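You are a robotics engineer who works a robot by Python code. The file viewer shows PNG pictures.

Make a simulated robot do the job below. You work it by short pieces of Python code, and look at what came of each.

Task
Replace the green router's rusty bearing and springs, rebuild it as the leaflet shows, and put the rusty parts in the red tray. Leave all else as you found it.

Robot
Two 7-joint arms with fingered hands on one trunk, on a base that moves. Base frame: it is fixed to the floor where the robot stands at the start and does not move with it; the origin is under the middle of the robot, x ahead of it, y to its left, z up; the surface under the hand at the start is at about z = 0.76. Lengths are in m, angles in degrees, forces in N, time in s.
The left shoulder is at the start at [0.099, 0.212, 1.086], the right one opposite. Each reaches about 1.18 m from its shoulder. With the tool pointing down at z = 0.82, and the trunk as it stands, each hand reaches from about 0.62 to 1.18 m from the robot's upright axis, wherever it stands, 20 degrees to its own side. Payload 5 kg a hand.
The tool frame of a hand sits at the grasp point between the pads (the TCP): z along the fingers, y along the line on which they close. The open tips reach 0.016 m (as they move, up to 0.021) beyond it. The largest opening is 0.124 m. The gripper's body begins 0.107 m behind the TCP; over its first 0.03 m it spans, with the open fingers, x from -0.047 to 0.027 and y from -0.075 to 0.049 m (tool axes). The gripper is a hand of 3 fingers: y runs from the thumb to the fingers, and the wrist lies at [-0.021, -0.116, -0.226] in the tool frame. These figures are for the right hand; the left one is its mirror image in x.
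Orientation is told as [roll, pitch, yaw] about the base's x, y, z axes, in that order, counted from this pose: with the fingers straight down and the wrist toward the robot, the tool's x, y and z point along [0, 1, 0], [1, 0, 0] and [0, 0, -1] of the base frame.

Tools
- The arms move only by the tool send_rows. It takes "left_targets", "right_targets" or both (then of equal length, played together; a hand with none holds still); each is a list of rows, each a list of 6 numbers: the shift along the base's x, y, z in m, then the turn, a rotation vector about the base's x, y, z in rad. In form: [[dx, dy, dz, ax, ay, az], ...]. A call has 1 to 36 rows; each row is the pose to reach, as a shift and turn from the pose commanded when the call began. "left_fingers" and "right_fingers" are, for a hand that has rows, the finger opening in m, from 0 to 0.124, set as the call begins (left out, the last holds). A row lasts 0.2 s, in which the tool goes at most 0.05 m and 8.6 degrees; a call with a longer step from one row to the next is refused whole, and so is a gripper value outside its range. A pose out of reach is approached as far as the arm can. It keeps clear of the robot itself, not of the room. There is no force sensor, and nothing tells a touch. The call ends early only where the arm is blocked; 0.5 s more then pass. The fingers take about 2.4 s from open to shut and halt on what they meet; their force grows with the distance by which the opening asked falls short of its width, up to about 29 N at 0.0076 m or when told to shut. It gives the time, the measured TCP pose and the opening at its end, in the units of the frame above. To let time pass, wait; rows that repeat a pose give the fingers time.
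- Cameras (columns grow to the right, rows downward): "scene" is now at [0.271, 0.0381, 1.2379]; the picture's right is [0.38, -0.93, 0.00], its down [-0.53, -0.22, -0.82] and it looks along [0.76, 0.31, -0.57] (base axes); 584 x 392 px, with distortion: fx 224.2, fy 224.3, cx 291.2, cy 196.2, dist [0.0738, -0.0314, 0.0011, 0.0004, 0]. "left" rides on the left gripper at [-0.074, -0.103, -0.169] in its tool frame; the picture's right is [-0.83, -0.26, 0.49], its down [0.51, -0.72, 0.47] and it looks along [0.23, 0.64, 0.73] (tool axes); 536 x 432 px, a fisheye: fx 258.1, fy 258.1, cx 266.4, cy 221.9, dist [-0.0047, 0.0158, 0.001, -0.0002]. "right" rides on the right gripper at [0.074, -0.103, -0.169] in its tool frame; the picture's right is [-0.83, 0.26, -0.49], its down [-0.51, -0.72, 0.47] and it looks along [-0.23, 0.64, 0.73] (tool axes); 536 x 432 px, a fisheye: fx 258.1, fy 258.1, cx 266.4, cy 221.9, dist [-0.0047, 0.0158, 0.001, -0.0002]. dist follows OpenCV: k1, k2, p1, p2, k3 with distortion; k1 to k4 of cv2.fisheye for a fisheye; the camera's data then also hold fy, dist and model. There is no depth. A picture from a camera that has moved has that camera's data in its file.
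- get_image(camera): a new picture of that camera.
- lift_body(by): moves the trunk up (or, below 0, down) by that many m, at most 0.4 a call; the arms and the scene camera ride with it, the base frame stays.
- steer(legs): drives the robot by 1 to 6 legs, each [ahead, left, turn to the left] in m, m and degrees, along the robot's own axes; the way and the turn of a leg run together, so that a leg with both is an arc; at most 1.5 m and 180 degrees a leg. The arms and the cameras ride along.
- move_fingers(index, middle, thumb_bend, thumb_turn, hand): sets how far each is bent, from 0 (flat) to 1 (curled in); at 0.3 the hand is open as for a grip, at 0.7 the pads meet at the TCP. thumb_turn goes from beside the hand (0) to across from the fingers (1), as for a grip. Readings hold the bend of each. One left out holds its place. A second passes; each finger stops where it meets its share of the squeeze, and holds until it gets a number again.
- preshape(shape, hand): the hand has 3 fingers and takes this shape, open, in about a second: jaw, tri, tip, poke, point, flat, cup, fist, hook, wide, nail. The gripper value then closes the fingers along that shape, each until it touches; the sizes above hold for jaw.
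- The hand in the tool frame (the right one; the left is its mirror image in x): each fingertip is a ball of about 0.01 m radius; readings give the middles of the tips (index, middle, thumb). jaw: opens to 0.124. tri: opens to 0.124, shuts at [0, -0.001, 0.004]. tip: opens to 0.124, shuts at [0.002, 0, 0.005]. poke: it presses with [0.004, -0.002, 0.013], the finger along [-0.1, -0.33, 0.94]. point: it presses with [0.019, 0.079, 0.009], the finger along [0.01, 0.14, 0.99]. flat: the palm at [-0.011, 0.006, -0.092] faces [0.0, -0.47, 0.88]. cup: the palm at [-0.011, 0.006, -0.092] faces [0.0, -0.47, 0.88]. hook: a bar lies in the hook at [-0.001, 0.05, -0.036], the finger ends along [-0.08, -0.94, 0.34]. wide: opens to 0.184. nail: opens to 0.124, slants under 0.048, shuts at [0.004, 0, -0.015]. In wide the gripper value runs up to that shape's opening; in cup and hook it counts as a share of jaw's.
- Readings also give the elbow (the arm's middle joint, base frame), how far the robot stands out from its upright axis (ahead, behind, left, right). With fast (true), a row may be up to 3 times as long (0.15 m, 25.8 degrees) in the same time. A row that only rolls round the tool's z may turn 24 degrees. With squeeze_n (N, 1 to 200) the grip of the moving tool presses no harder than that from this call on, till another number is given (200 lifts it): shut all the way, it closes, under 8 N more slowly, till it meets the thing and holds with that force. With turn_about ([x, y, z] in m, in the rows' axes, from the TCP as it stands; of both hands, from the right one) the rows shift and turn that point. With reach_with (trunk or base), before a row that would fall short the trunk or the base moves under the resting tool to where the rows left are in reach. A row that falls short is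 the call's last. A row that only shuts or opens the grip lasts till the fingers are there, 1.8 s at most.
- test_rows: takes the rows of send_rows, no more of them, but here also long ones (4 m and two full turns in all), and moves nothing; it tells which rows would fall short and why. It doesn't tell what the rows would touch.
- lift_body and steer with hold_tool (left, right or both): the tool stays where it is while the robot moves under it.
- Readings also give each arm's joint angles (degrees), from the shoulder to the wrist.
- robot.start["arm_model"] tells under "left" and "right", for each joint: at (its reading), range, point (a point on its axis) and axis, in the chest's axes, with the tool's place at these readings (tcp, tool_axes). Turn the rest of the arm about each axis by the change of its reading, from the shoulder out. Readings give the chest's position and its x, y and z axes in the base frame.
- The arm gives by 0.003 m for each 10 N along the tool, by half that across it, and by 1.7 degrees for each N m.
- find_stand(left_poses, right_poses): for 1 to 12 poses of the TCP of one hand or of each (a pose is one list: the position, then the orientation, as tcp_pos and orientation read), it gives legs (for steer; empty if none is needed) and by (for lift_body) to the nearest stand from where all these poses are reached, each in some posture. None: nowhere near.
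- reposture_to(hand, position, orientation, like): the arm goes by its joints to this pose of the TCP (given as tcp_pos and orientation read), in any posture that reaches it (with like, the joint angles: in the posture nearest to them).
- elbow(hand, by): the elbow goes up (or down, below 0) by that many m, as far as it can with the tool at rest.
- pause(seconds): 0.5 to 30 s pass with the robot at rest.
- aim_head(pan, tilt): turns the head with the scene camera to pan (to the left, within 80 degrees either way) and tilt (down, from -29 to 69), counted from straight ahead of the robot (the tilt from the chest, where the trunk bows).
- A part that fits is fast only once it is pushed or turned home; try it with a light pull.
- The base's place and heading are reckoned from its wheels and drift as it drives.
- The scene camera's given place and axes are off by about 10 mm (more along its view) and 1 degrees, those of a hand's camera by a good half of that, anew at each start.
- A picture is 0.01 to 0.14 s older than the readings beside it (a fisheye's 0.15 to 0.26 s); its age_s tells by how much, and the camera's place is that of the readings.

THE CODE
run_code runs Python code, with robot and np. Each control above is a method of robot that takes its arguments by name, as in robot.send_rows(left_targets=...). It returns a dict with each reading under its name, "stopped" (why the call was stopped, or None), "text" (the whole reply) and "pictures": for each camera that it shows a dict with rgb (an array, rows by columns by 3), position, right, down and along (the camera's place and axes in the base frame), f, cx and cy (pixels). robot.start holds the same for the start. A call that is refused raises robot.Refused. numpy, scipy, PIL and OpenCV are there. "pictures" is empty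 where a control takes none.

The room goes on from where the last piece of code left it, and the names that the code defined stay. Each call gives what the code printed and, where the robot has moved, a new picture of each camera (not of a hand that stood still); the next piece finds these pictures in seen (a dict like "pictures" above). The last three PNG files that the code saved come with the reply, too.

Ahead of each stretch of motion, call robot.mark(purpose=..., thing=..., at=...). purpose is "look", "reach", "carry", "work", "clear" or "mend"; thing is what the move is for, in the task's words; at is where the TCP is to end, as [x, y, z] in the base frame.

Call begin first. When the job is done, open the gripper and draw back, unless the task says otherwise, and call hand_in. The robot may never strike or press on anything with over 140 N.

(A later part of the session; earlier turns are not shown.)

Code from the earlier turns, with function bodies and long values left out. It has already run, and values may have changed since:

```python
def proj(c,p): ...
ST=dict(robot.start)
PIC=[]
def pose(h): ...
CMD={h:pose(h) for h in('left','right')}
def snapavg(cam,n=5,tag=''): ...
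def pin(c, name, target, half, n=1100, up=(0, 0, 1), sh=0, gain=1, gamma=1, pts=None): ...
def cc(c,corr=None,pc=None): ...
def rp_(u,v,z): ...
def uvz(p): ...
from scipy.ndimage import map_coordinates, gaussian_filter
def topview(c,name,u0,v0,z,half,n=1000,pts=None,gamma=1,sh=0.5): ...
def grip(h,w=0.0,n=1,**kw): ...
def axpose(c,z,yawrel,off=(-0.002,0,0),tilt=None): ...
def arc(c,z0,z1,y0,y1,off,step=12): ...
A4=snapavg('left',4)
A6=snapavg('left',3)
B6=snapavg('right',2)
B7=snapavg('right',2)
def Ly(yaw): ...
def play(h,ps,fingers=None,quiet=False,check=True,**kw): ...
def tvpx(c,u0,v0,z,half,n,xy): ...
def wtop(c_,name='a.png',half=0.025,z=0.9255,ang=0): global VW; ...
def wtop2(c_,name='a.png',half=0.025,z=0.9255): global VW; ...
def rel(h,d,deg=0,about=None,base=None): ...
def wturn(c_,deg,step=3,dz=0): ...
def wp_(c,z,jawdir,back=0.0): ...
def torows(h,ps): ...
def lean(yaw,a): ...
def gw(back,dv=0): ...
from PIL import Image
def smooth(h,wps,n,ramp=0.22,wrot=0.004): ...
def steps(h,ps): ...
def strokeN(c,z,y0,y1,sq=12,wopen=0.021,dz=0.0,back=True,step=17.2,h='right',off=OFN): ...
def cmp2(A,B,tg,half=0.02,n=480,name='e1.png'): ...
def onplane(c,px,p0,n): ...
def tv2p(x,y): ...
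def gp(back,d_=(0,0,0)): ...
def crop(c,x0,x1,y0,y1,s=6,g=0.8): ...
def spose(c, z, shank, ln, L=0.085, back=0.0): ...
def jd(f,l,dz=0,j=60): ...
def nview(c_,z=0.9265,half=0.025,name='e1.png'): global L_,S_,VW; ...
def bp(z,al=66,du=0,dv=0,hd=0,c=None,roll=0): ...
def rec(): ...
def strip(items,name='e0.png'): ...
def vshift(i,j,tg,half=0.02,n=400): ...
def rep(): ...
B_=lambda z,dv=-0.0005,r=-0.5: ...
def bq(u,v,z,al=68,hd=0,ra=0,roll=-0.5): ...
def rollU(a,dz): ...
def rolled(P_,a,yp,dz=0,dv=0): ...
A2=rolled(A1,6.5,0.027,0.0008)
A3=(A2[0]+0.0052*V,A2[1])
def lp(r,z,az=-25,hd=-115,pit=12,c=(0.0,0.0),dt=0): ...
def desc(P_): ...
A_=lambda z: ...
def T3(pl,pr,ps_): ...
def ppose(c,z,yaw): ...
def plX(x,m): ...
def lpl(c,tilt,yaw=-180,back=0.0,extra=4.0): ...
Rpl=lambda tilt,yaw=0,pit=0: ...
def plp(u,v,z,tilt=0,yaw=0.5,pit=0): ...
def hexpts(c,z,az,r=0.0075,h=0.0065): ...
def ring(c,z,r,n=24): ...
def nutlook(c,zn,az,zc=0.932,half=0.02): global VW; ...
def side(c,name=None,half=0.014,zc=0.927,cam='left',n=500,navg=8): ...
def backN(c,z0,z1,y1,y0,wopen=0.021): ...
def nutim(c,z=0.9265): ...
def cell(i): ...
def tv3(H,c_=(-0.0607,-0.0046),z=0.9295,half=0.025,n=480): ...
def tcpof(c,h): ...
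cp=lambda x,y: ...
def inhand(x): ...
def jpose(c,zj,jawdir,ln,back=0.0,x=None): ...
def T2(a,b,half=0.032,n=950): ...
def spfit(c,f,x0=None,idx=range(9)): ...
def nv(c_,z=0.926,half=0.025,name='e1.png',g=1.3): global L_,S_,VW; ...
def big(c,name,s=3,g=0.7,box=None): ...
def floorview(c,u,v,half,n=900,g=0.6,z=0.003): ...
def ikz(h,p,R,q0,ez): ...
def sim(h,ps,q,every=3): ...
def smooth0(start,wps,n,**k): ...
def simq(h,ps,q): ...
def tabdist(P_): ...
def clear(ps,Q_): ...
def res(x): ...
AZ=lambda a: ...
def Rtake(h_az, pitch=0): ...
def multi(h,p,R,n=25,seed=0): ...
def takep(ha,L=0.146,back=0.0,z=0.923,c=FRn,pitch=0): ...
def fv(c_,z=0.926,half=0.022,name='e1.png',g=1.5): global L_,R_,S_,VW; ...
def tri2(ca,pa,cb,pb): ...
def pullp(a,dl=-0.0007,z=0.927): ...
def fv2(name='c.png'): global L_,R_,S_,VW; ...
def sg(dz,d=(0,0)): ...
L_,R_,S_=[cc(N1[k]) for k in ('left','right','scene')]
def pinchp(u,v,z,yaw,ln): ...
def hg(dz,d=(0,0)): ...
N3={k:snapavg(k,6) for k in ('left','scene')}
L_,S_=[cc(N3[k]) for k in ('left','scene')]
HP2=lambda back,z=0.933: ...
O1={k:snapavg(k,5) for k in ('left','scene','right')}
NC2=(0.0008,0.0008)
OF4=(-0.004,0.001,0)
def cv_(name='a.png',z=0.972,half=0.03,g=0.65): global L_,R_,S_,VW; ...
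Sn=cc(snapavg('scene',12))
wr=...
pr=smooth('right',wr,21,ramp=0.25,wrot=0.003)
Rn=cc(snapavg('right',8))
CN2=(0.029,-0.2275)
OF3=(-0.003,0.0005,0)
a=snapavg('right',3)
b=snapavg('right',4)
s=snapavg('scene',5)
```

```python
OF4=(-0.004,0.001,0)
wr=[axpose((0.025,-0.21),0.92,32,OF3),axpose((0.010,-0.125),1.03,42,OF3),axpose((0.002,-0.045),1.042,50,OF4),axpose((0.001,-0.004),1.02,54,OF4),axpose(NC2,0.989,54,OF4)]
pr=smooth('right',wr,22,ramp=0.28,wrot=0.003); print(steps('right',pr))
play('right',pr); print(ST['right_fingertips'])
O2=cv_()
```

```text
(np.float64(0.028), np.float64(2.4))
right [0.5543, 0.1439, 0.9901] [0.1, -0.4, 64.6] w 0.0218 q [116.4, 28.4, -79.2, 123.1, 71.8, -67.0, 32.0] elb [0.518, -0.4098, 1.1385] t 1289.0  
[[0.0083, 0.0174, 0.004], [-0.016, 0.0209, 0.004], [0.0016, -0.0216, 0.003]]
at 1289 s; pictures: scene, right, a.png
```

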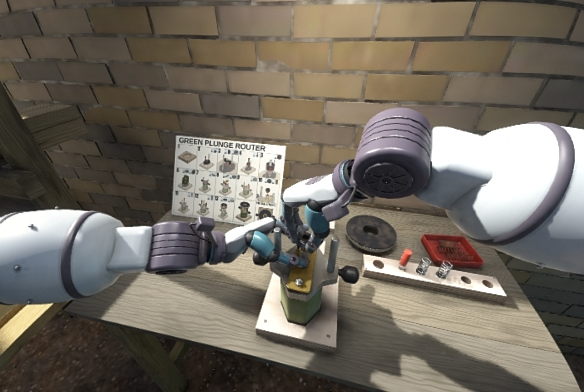

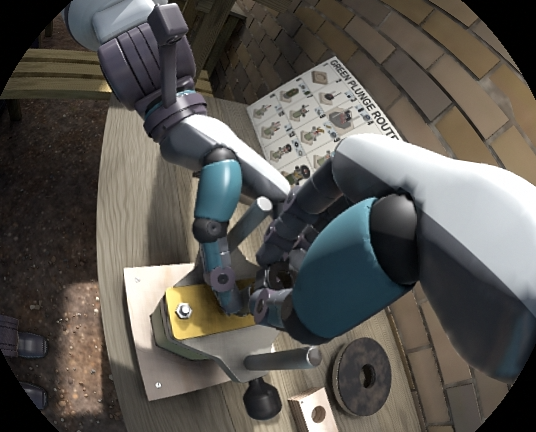

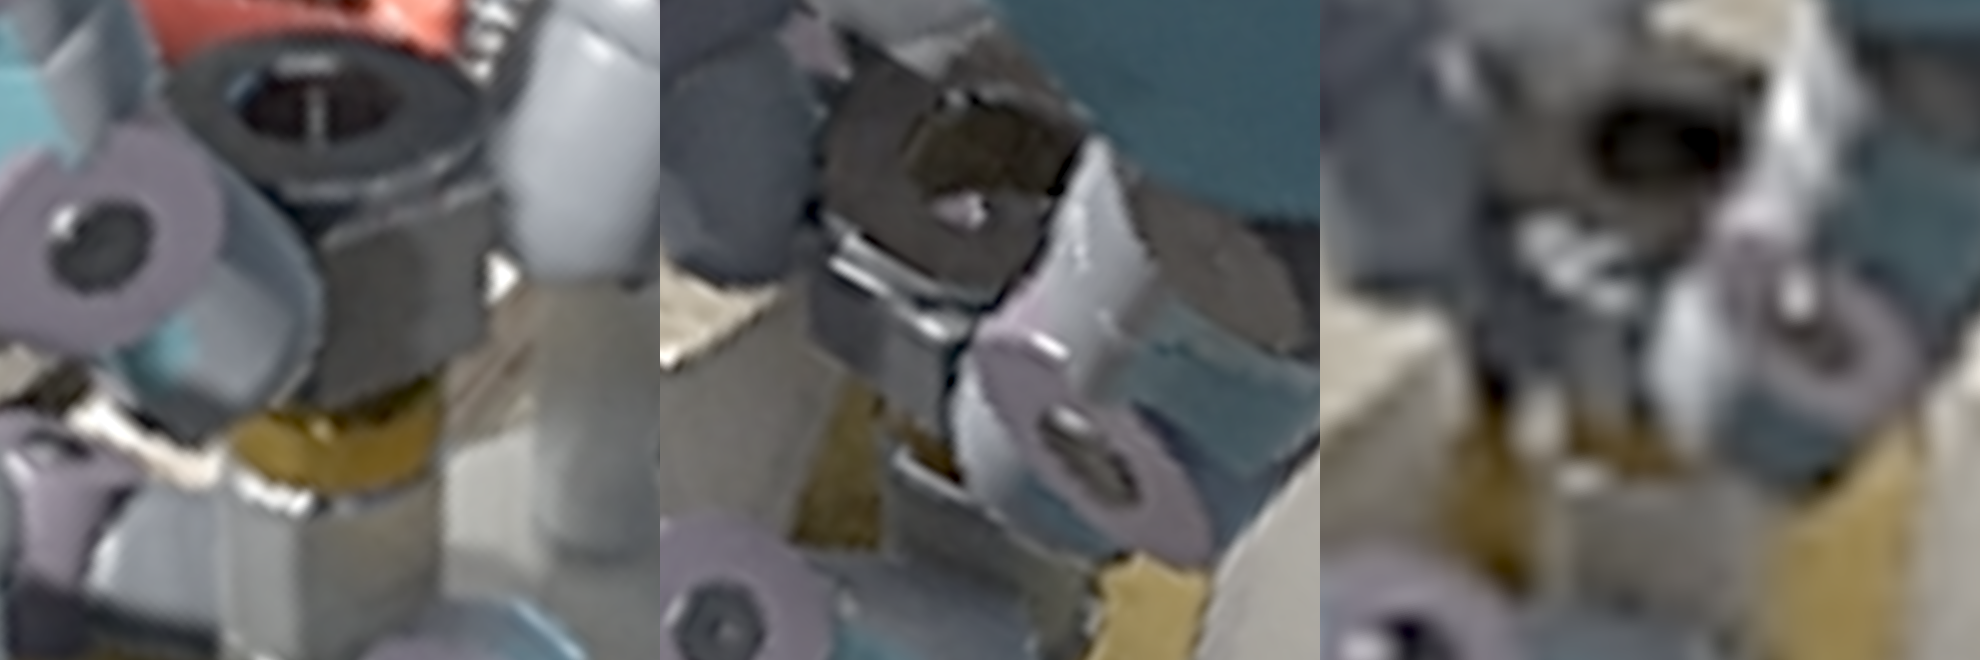

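```python
def circp(u,v,z,r,n=48): return np.array([rp_(u+r*np.cos(a),v+r*np.sin(a),z) for a in np.linspace(0,2*np.pi,n,endpoint=False)])
def hexp(u,v,z,af,a0,n=6):
    r=af/np.sqrt(3); c=[rp_(u+r*np.cos(np.radians(a0+60*k)),v+r*np.sin(np.radians(a0+60*k)),z) for k in range(7)]
    return np.array([c[k]+(c[k+1]-c[k])*t for k in range(6) for t in np.arange(n)/n])
def ov(nut,sp,zt,a0,name='a.png',half=0.024,z=0.976):
    pts=np.vstack([circp(*nut,zt,0.0137),circp(*nut,zt,0.0065,24),hexp(*nut,zt-0.020,0.028,a0),circp(*sp,0.961,0.011)])
    Image.fromarray(np.hstack([pin(c,None,rp_(*NC2,z),half,950,sh=0.8,gamma=0.55,pts=pts) for c in (L_,R_)])).save(name)
ov((0.001,0.0025),(0.0008,0.0008),0.9945,57)
print(uvz(L_['position']),uvz(R_['position']))
```

```text
[-0.0853  0.1396  1.0844] [-0.1117 -0.031   1.1436]
at 1289 s; pictures: a.png
```

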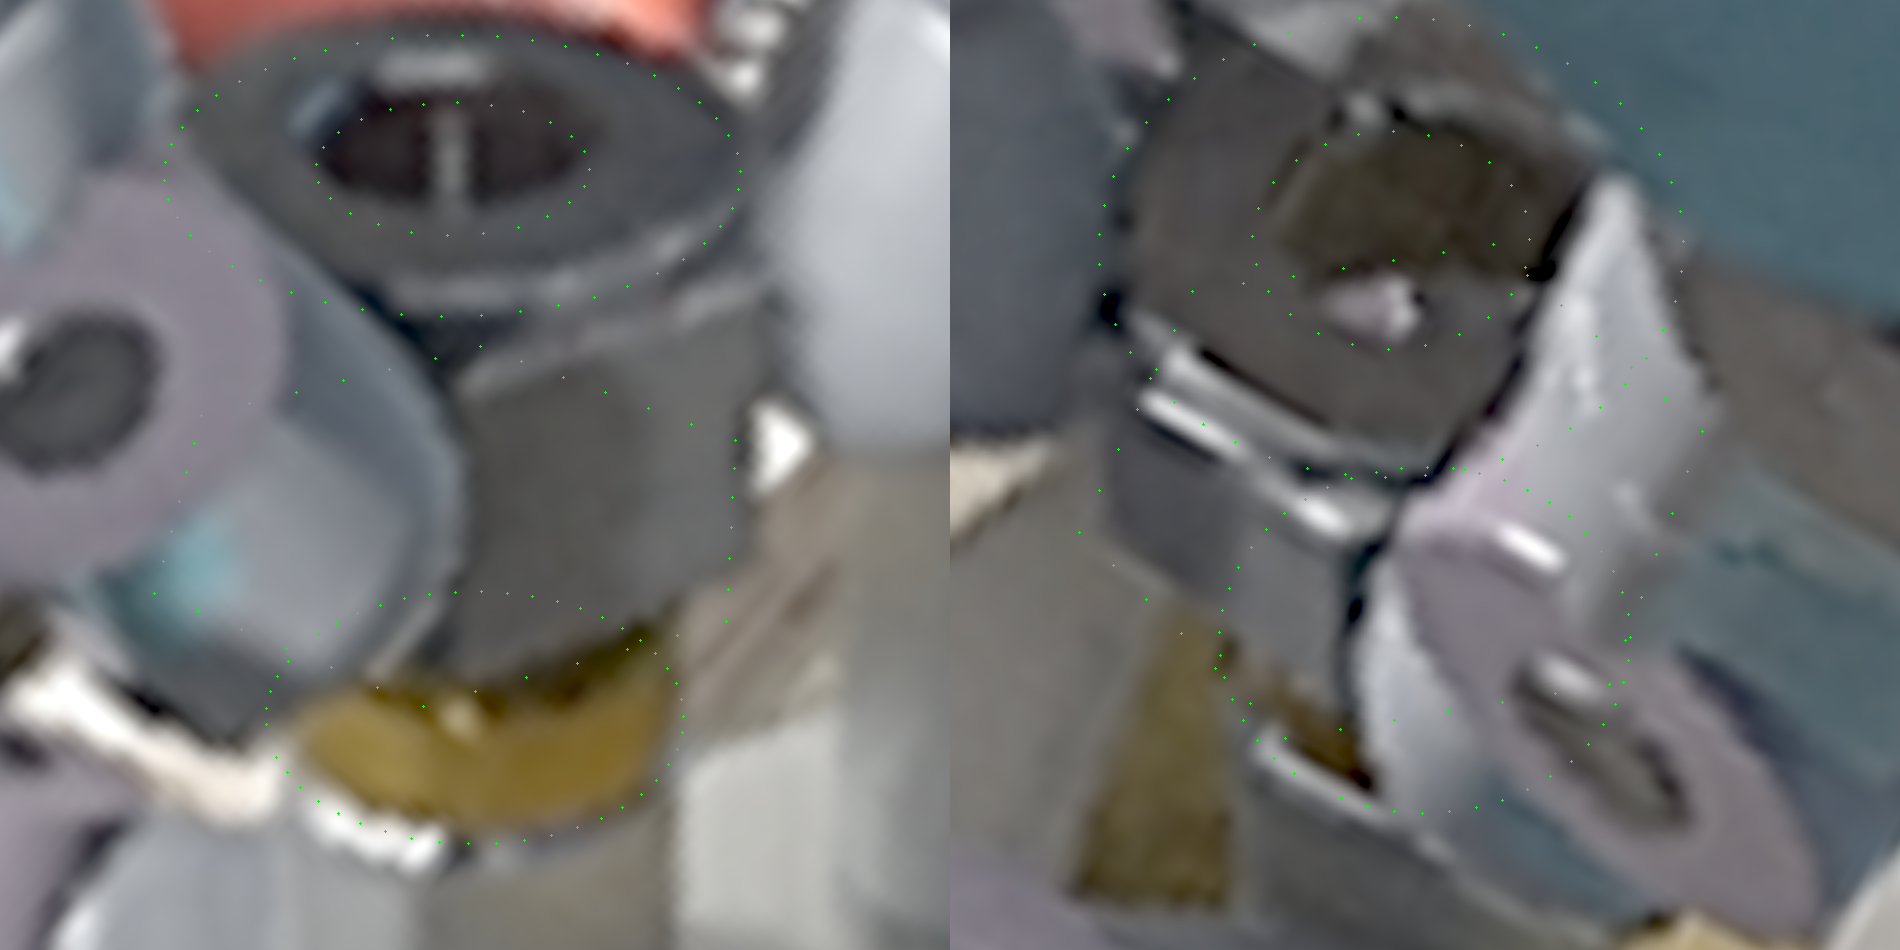

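```python
b=CMD['right']
play('right',[rel('right',d,0,None,b) for d in ((-0.3,-1.0,-1),(-0.4,-1.4,-4),(-0.4,-1.4,-7),(-0.4,-1.4,-9.5),(-0.4,-1.4,-12))]); print(ST['right_fingertips'],((pose('right')[0]-CMD['right'][0])*1000).round(1))
O3=cv_('b.png')
ov((0.0008,0.0008),(0.0008,0.0008),0.9835,57,z=0.968)
```

```text
right [0.5544, 0.1426, 0.9791] [0.2, -0.4, 64.6] w 0.0215 q [116.2, 28.9, -80.4, 123.2, 71.0, -65.8, 31.9] elb [0.5174, -0.4125, 1.1373] t 1290.4  
[[0.0073, 0.0136, 0.0027], [-0.016, 0.0192, 0.003], [0.002, -0.0165, 0.0026]] [0.9 1.8 2.1]
at 1290 s; pictures: scene, right, b.png, a.png
```

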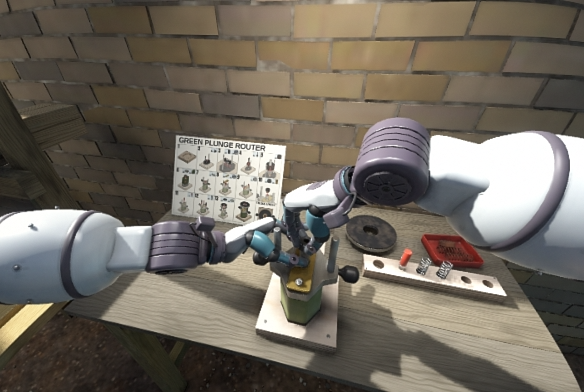

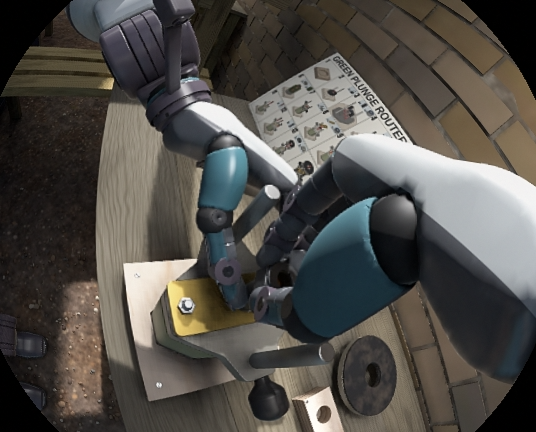

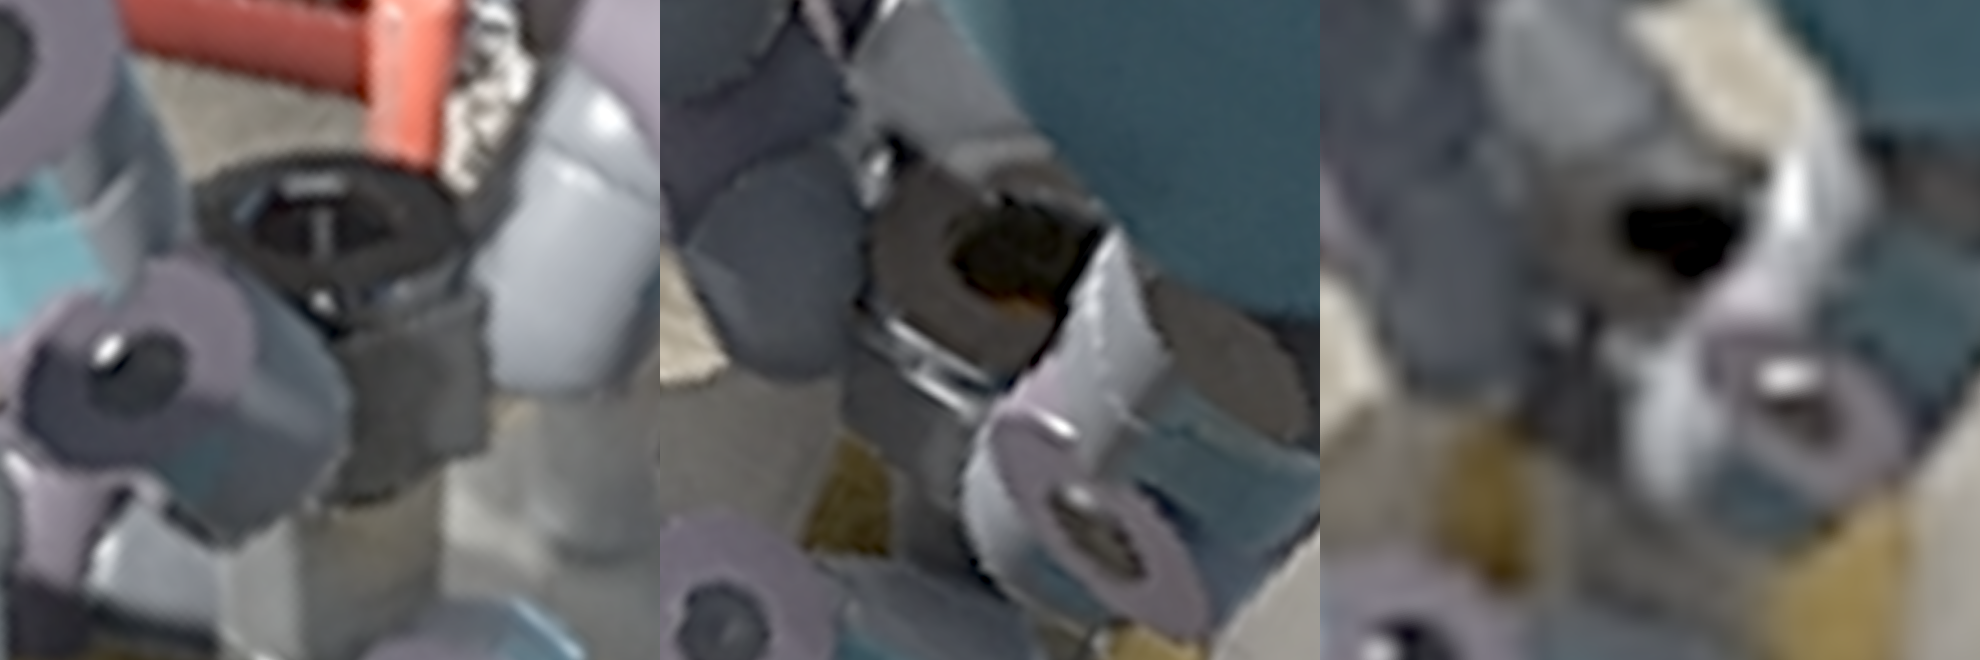

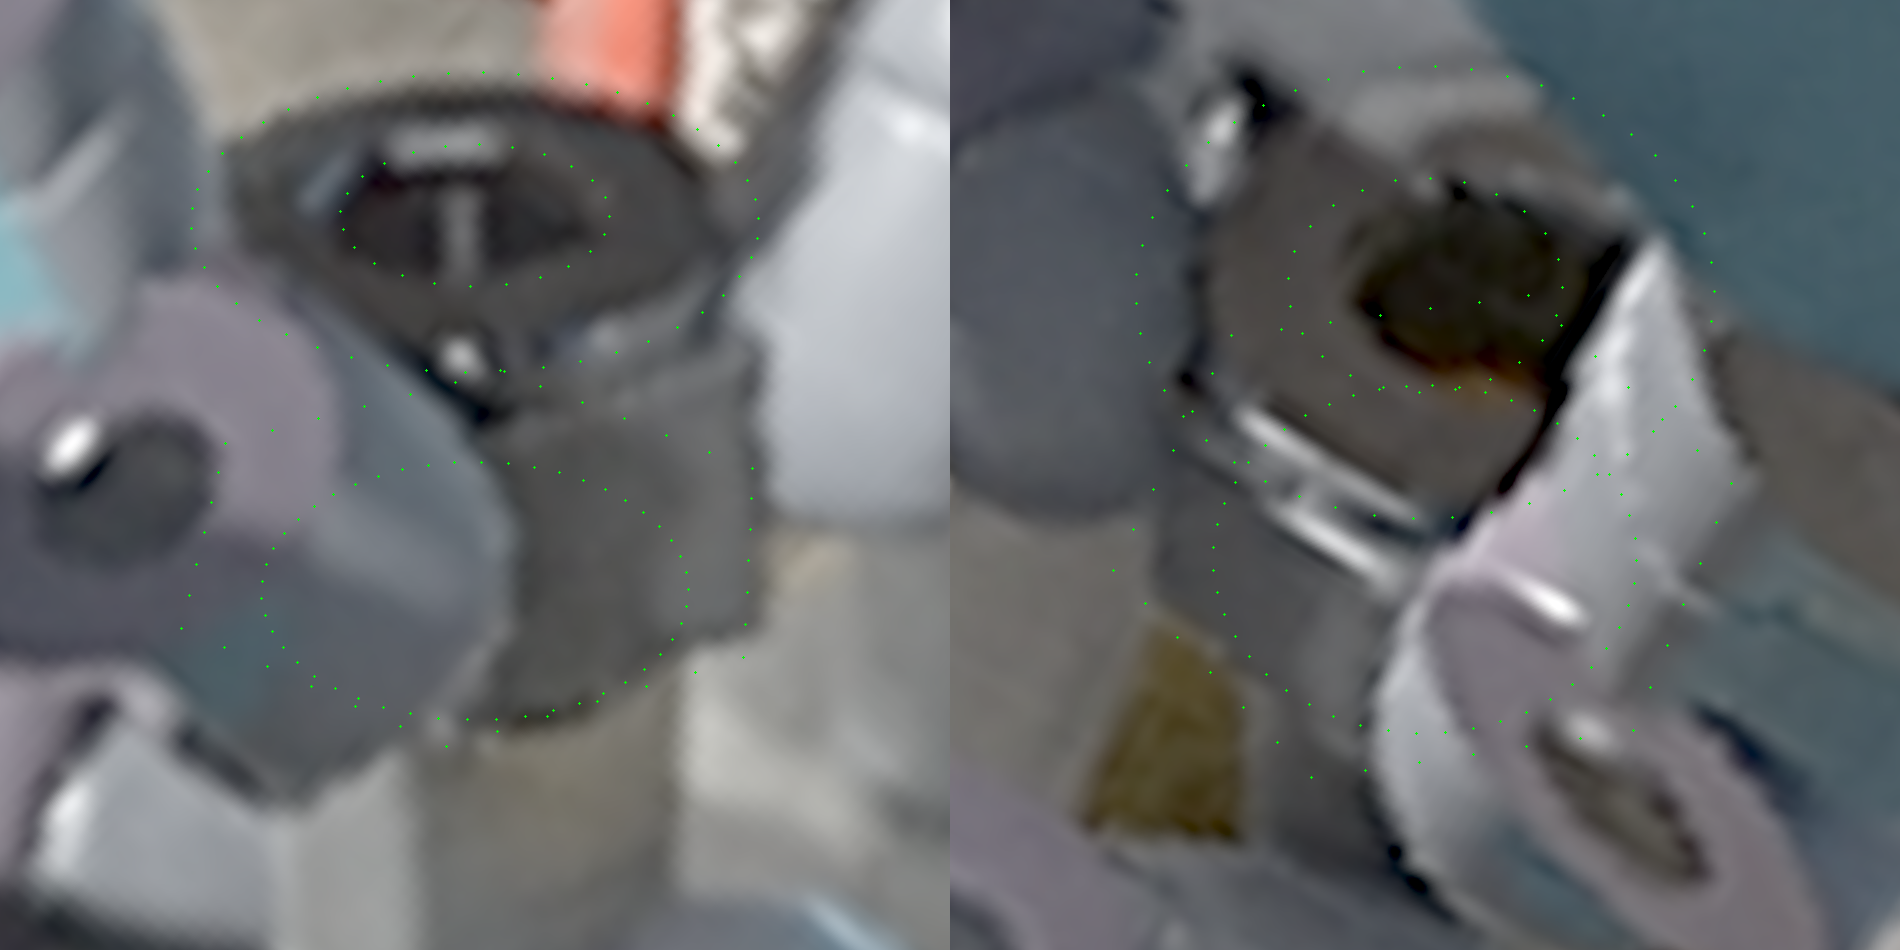

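```python
robot.mark(purpose='work',thing='collet nut',at=[float(x) for x in CMD['right'][0]])
grip('right',0.038)
O4=cv_('b.png')
ov((0.0008,0.0008),(0.0008,0.0008),0.9747,57,z=0.968)
```

```text
right [0.5544, 0.1426, 0.9791] [0.1, -0.4, 64.6] w 0.0368 q [116.2, 28.9, -80.4, 123.2, 70.9, -65.9, 32.0] elb [0.5174, -0.4125, 1.1373] t 1291.7  
[[0.0075, 0.0289, 0.0052], [-0.0157, 0.0279, 0.0053], [-0.0004, -0.03, 0.003]] give [0.9 1.8 2.1]
at 1292 s; pictures: scene, right, b.png, a.png
```

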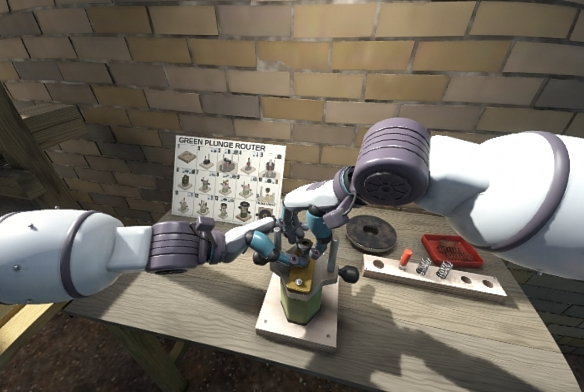

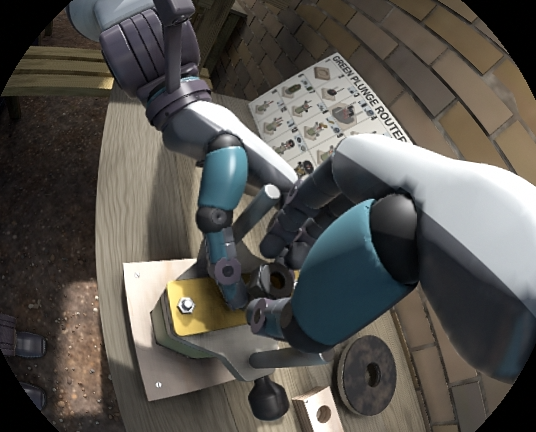

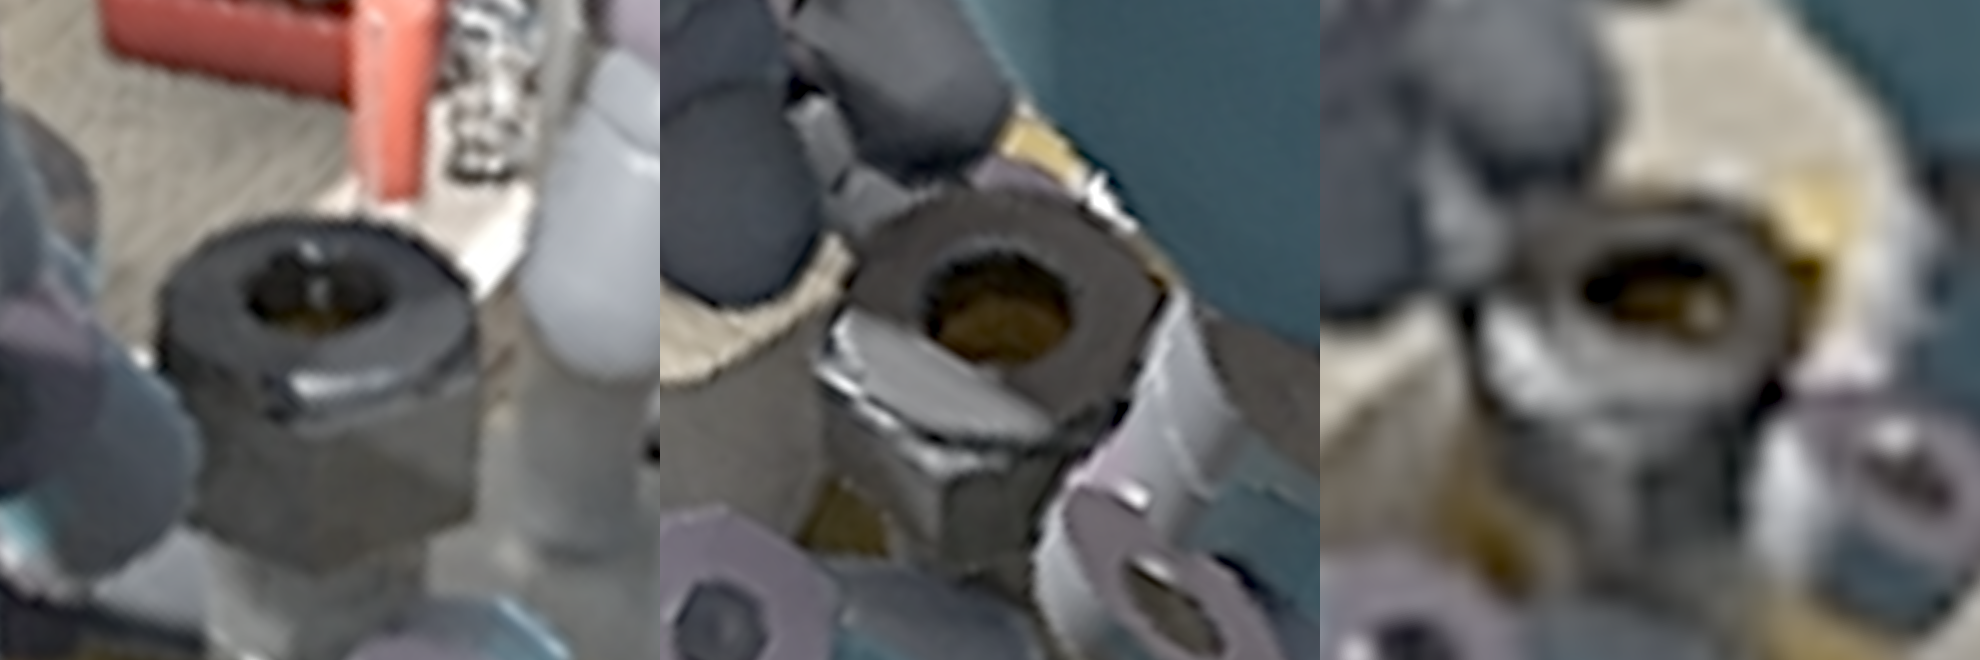

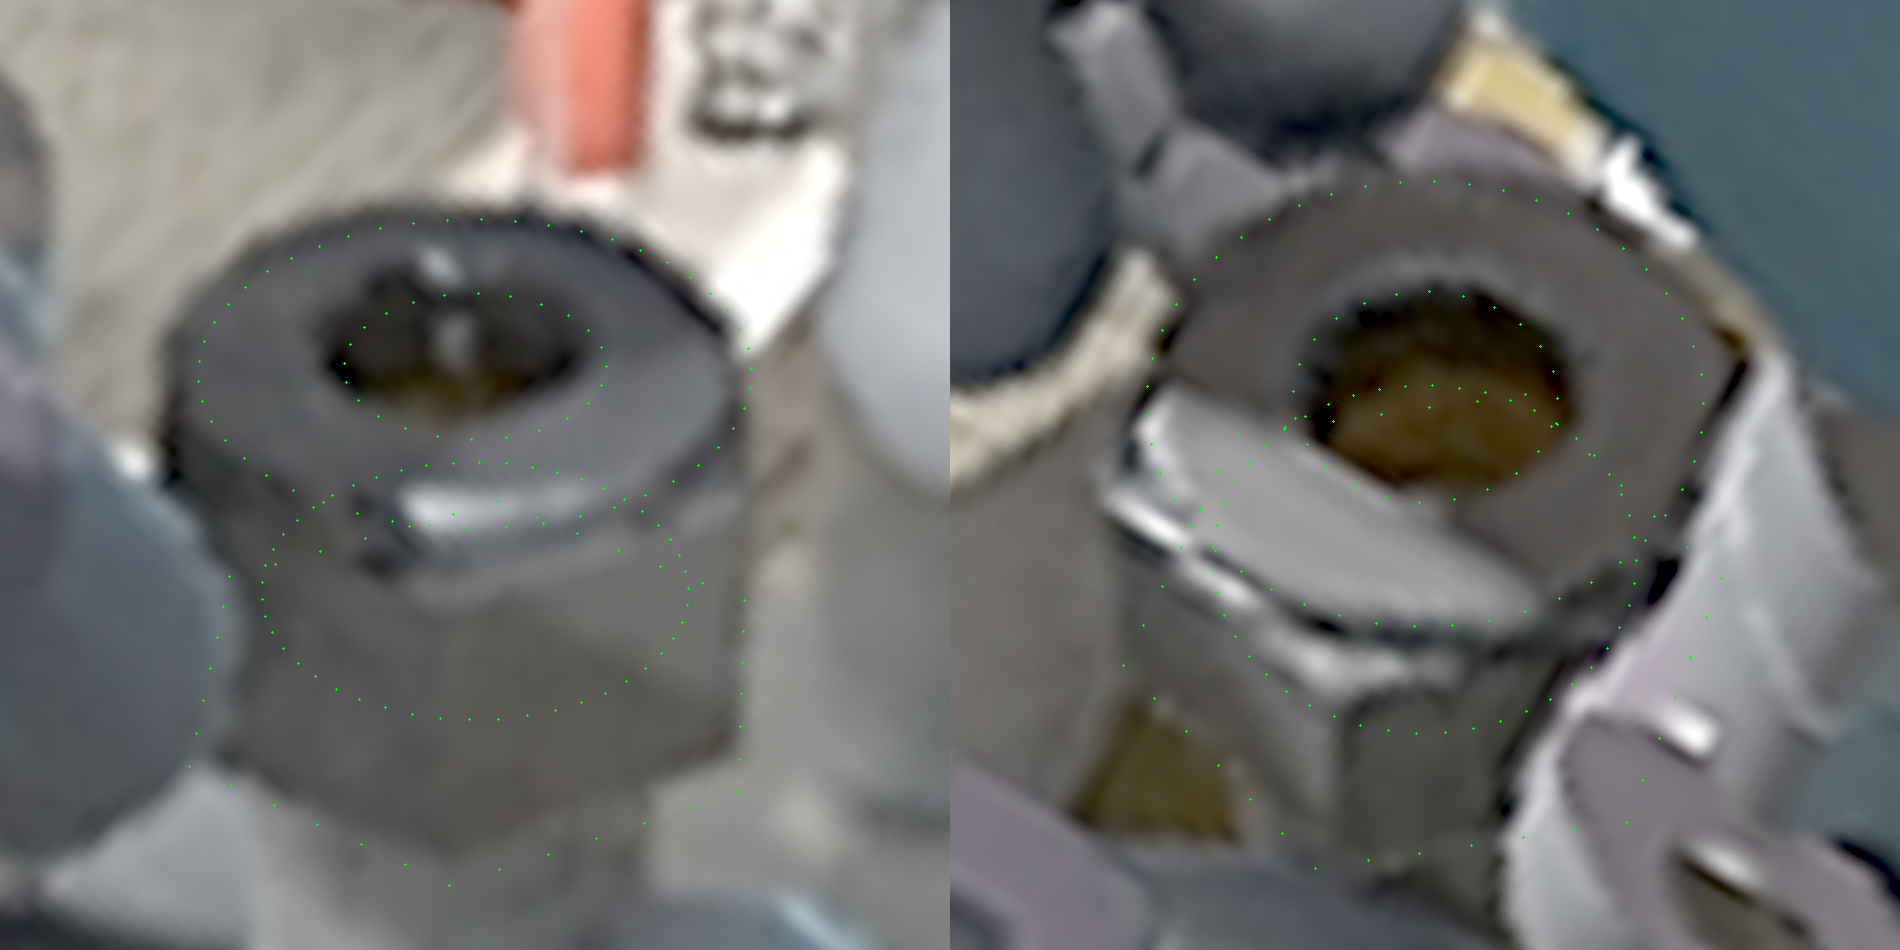

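```python
NC3=(0.0008,0.0005); OFC=(-0.002,0.001,0)
def tstroke(z,dz=-0.0006,sq=16,y0=54,y1=-6,wopen=0.037,back=True):
    play('right',[CMD['right']]+arc(NC3,z,z+dz,y0,y1,OFC,15),fingers=0,squeeze_n=sq,quiet=True)
    s='z %.4f yaw %.1f w %.4f'%(pose('right')[0][2],ST['right_orientation'][2]-10.6,ST['right_gripper_width'])+str(ST['right_fingertips'])+' L '+str(ST['left_fingertips'][0])+str(ST['left_fingertips'][2])
    if back: play('right',[CMD['right']]+arc(NC3,z+dz,z+dz,y1,y0,OFC,20),fingers=wopen,quiet=True)
    print(s,ST['clock'])
z=0.9695
play('right',[axpose(NC3,0.9735,54,OFC),axpose(NC3,z,54,OFC)],quiet=True)
T0_=snapavg('left',6)
for k in range(3): tstroke(z); z-=0.0004
O5=cv_('b.png')
def ncmp(cs,name='a.png'): Image.fromarray(np.hstack([crop(c,268,312,238,288,10 if len(cs)>3 else 14,0.55) for c in cs])).save(name)
ncmp([T0_,O5['left']])
```

```text
z 0.9700 yaw -5.8 w 0.0207[[0.0092, 0.0156, 0.0041], [-0.0154, 0.0174, 0.004], [0.0007, -0.0203, 0.0015]] L [-0.009, 0.0163, 0.0033][-0.0069, -0.0145, 0.0036] 1296.8
z 0.9687 yaw -5.8 w 0.0249[[0.0088, 0.02, 0.0043], [-0.0153, 0.0209, 0.0036], [0.0005, -0.0216, 0.0026]] L [-0.0092, 0.0175, 0.0036][-0.0063, -0.0137, 0.0039] 1301.3
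z 0.9716 yaw -5.8 w 0.0214[[0.0088, 0.0159, 0.0031], [-0.0164, 0.019, 0.0055], [0.0012, -0.0179, 0.0019]] L [-0.0092, 0.0175, 0.0036][-0.0063, -0.0137, 0.0039] 1305.7
at 1306 s; pictures: scene, right, b.png, a.png
```

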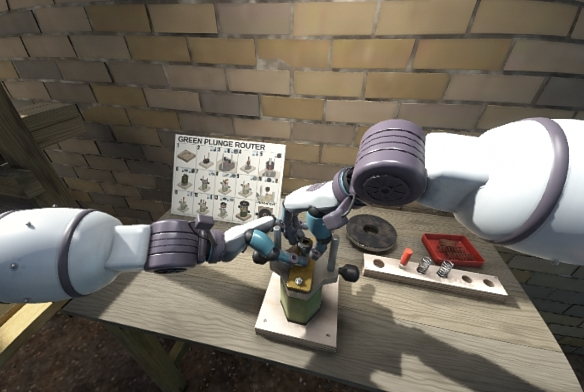

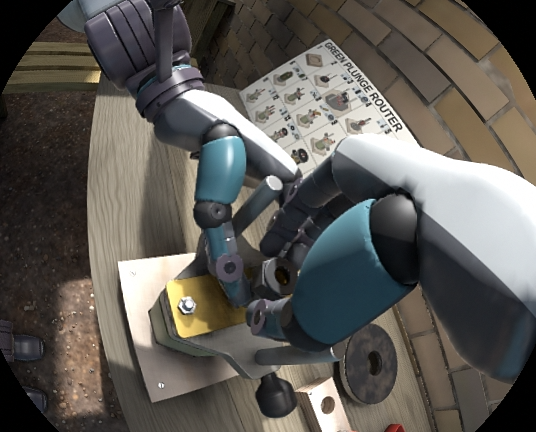

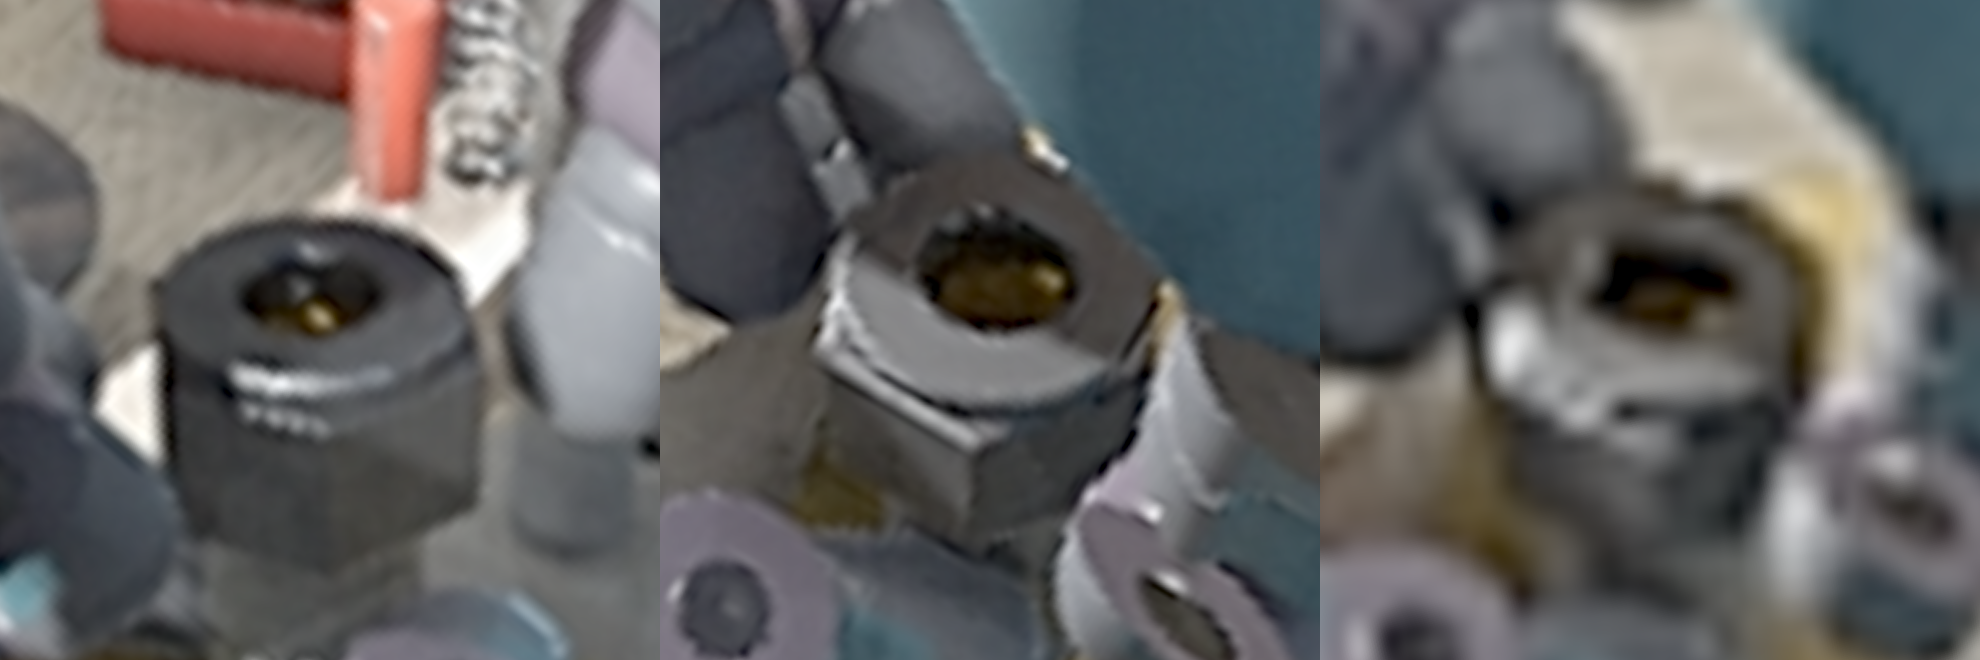

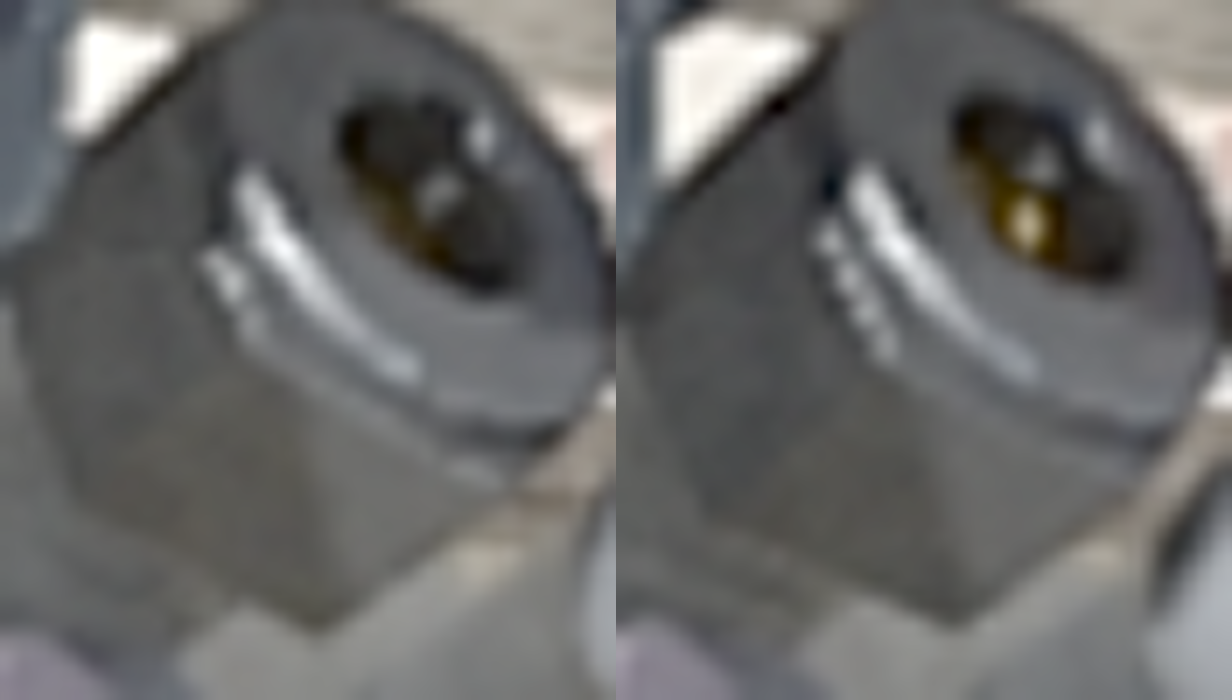

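```python
def edge_far(c,u,v,r,z0,rng=0.005,offs=(-0.004,0.004)):
    c=cc(c); a=rp_(u,v,0); e=c['position']-a; e[2]=0; e/=np.linalg.norm(e); s=np.cross([0,0,1],e); zs=np.arange(z0-rng,z0+rng,0.00005)
    g=np.asarray(c['rgb']).astype(float).mean(2); out=0
    for o in np.linspace(*offs,9):
        uv=proj(c,a+s*o-e*np.sqrt(r*r-o*o)+zs[:,None]*[0,0,1]); out=out+map_coordinates(g,[uv[:,1],uv[:,0]],order=3)/9
    d=np.abs(np.gradient(gaussian_filter(out,4))); return zs[np.argmax(d)],d.max()
def nutz(c,sp=(0.0008,0.0008)):
    a,qa=edge_far(c,*sp,0.0135,0.9735,0.006,(-0.006,-0.001)); b,qb=edge_far(c,sp[0]+0.001,sp[1]+0.06,0.0075,1.004,0.004,(-0.003,0.003))
    return round(a*1000,2),round(b*1000,2),round((a-b+1.004)*1000,2),round(qa,1),round(qb,1)
for nm,c in (('111',PIC[111]),('123',PIC[123]),('A2',A2),('A3',A3),('A4',A4),('O4',O4['left']),('T0',T0_),('O5',O5['left'])): print(nm,nutz(c))
Image.fromarray(np.hstack([pin(cc(c),None,rp_(0.001,0.012,0.982),0.04,640,sh=0.6,gamma=0.6) for c in (PIC[111],A4,O5['left'])])).save('a.png')
```

```text
111 (np.float64(972.4), np.float64(1003.45), np.float64(972.95), np.float64(1.9), np.float64(1.0))
123 (np.float64(975.8), np.float64(1005.5), np.float64(974.3), np.float64(2.4), np.float64(0.9))
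Traceback (most recent call last):
  File "code431", line 10, in <module>
    for nm,c in (('111',PIC[111]),('123',PIC[123]),('A2',A2),('A3',A3),('A4',A4),('O4',O4['left']),('T0',T0_),('O5',O5['left'])): print(nm,nutz(c))
                                                                                                                                           ~~~~^^^
  File "code431", line 8, in nutz
    a,qa=edge_far(c,*sp,0.0135,0.9735,0.006,(-0.006,-0.001)); b,qb=edge_far(c,sp[0]+0.001,sp[1]+0.06,0.0075,1.004,0.004,(-0.003,0.003))
         ~~~~~~~~^^^^^^^^^^^^^^^^^^^^^^^^^^^^^^^^^^^^^^^^^^^
  File "code431", line 2, in edge_far
    c=cc(c); a=rp_(u,v,0); e=c['position']-a; e[2]=0; e/=np.linalg.norm(e); s=np.cross([0,0,1],e); zs=np.arange(z0-rng,z0+rng,0.00005)
  File "code8", line 5, in cc
    if c.get('corrected'): c=PIC[c['id']]
       ^^^^^
AttributeError: 'tuple' object has no attribute 'get'
at 1306 s; pictures: none, as the robot has not moved
```

```python
for nm,c in (('111',PIC[111]),('113',PIC[113]),('115',PIC[115]),('123',PIC[123]),('O4',O4['left']),('T0',T0_),('O5',O5['left'])): print(nm,[float(x) for x in nutz(c)])
print([(i,PIC[i].get('cam'),PIC[i]['st']['clock']) for i in range(104,140)])
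Image.fromarray(np.hstack([pin(cc(c),None,rp_(0.001,0.012,0.982),0.04,640,sh=0.6,gamma=0.6) for c in (PIC[111],T0_,O5['left'])])).save('a.png')
```

```text
111 [972.4, 1003.45, 972.95, 1.9, 1.0]
113 [972.75, 1006.8, 969.95, 4.1, 0.3]
115 [972.8, 1003.95, 972.85, 3.9, 1.1]
123 [975.8, 1005.5, 974.3, 2.4, 0.9]
O4 [976.4, 1004.15, 976.25, 2.2, 0.3]
T0 [976.35, 1003.15, 977.2, 2.2, 0.7]
O5 [976.25, 1004.2, 976.05, 2.1, 1.0]
[(104, 'left', 131.0), (105, 'left', 147.4), (106, 'right', 147.4), (107, 'scene', 147.4), (108, 'left', 149.1), (109, 'right', 149.1), (110, 'scene', 149.1), (111, 'left', 150.1), (112, 'right', 150.1), (113, 'left', 153.3), (114, 'right', 153.3), (115, 'left', 156.5), (116, 'right', 156.5), (117, 'left', 175.4), (118, 'right', 175.4), (119, 'left', 177.8), (120, 'right', 177.8), (121, 'left', 179.4), (122, 'right', 179.4), (123, 'left', 179.4), (124, 'right', 179.4), (125, 'scene', 179.4), (126, 'left', 182.2), (127, 'right', 182.2), (128, 'left', 208.9), (129, 'right', 208.9), (130, 'left', 239.4), (131, 'left', 265.0), (132, 'left', 266.9), (133, 'right', 266.9), (134, 'left', 267.9), (135, 'right', 267.9), (136, 'right', 273.8), (137, 'scene', 273.8), (138, 'left', 273.8), (139, 'right', 274.9)]
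at 1306 s; pictures: a.png
```

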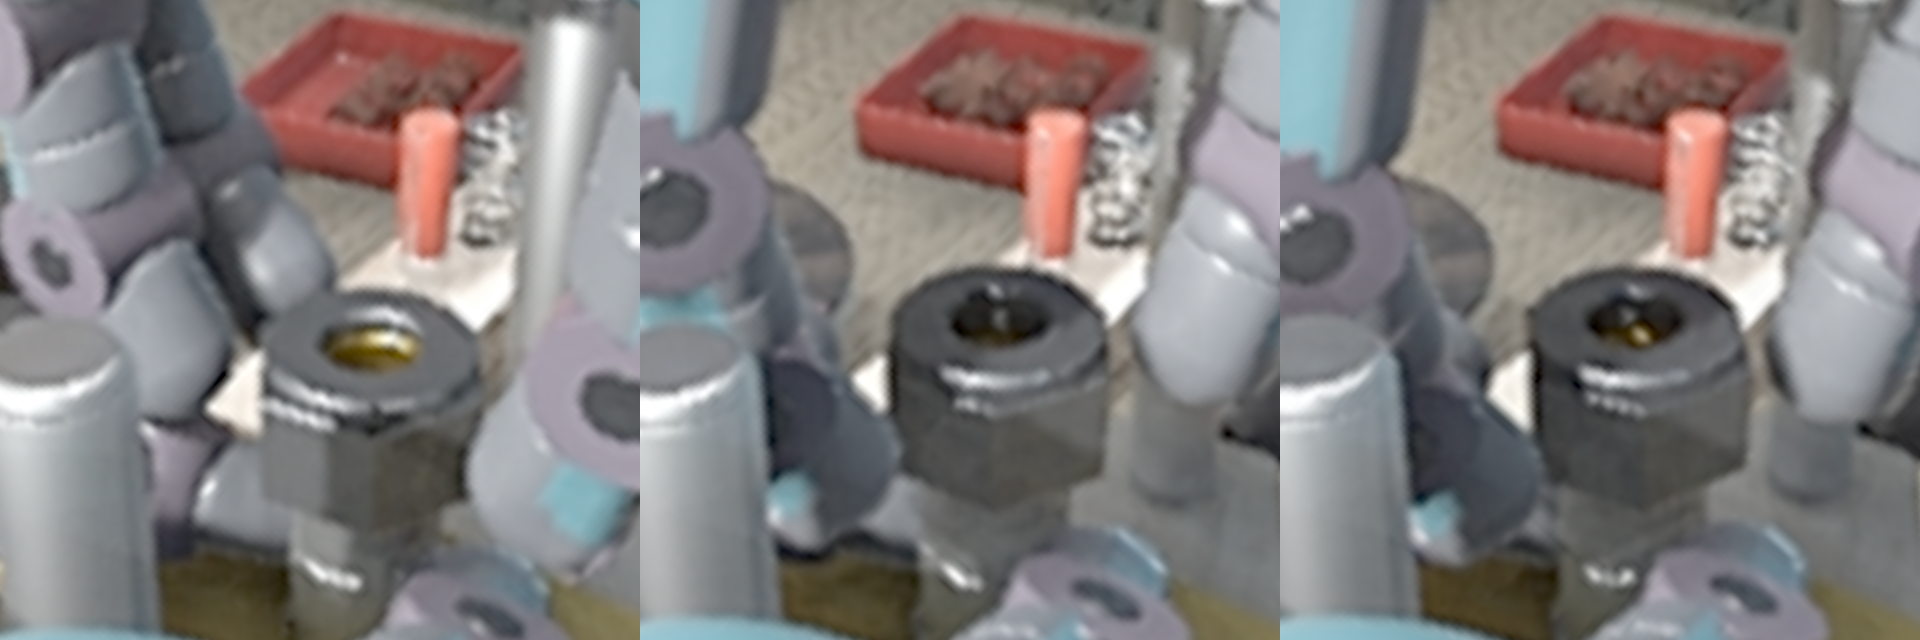

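```python
z=0.9672
play('right',[axpose(NC3,z,54,OFC)],quiet=True)
for k in range(6): tstroke(z,dz=-0.0003,sq=18); z-=0.0003
O6=cv_('b.png'); print([float(x) for x in nutz(O6['left'])])
Image.fromarray(np.hstack([pin(cc(c),None,rp_(0.001,0.012,0.982),0.04,640,sh=0.6,gamma=0.6) for c in (PIC[111],O5['left'],O6['left'])])).save('a.png')
```

```text
z 0.9669 yaw -5.9 w 0.0198[[0.0088, 0.017, 0.0039], [-0.0147, 0.0198, 0.0048], [0.0009, -0.018, 0.0038]] L [-0.0092, 0.0175, 0.0036][-0.0079, -0.0137, 0.0034] 1310.6
z 0.9680 yaw -6.0 w 0.0190[[0.0069, 0.0136, 0.0042], [-0.0155, 0.0189, 0.0045], [0.0016, -0.0161, 0.0022]] L [-0.0092, 0.0175, 0.0036][-0.0086, -0.0143, 0.004] 1315.3
z 0.9678 yaw -5.8 w 0.0195[[0.0097, 0.017, 0.0058], [-0.0151, 0.0211, 0.0045], [-0.0008, -0.0203, 0.0029]] L [-0.0092, 0.0175, 0.0036][-0.0086, -0.0143, 0.004] 1319.6
z 0.9673 yaw -5.9 w 0.0210[[0.0089, 0.0181, 0.0056], [-0.0146, 0.0201, 0.004], [0.0014, -0.0206, 0.0028]] L [-0.0092, 0.0175, 0.0036][-0.0086, -0.0143, 0.004] 1324.0
z 0.9701 yaw -5.9 w 0.0197[[0.0089, 0.0132, 0.0026], [-0.0159, 0.0189, 0.0053], [0.0016, -0.0158, 0.0021]] L [-0.0085, 0.0179, 0.0027][-0.0077, -0.0128, 0.0041] 1328.7
z 0.9673 yaw -5.8 w 0.0196[[0.0098, 0.0155, 0.0037], [-0.0158, 0.019, 0.004], [0.0021, -0.0155, 0.002]] L [-0.0085, 0.0179, 0.0027][-0.0072, -0.0136, 0.0033] 1333.1
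[974.6, 1004.25, 974.35, 3.1, 1.1]
at 1333 s; pictures: scene, b.png, a.png
```

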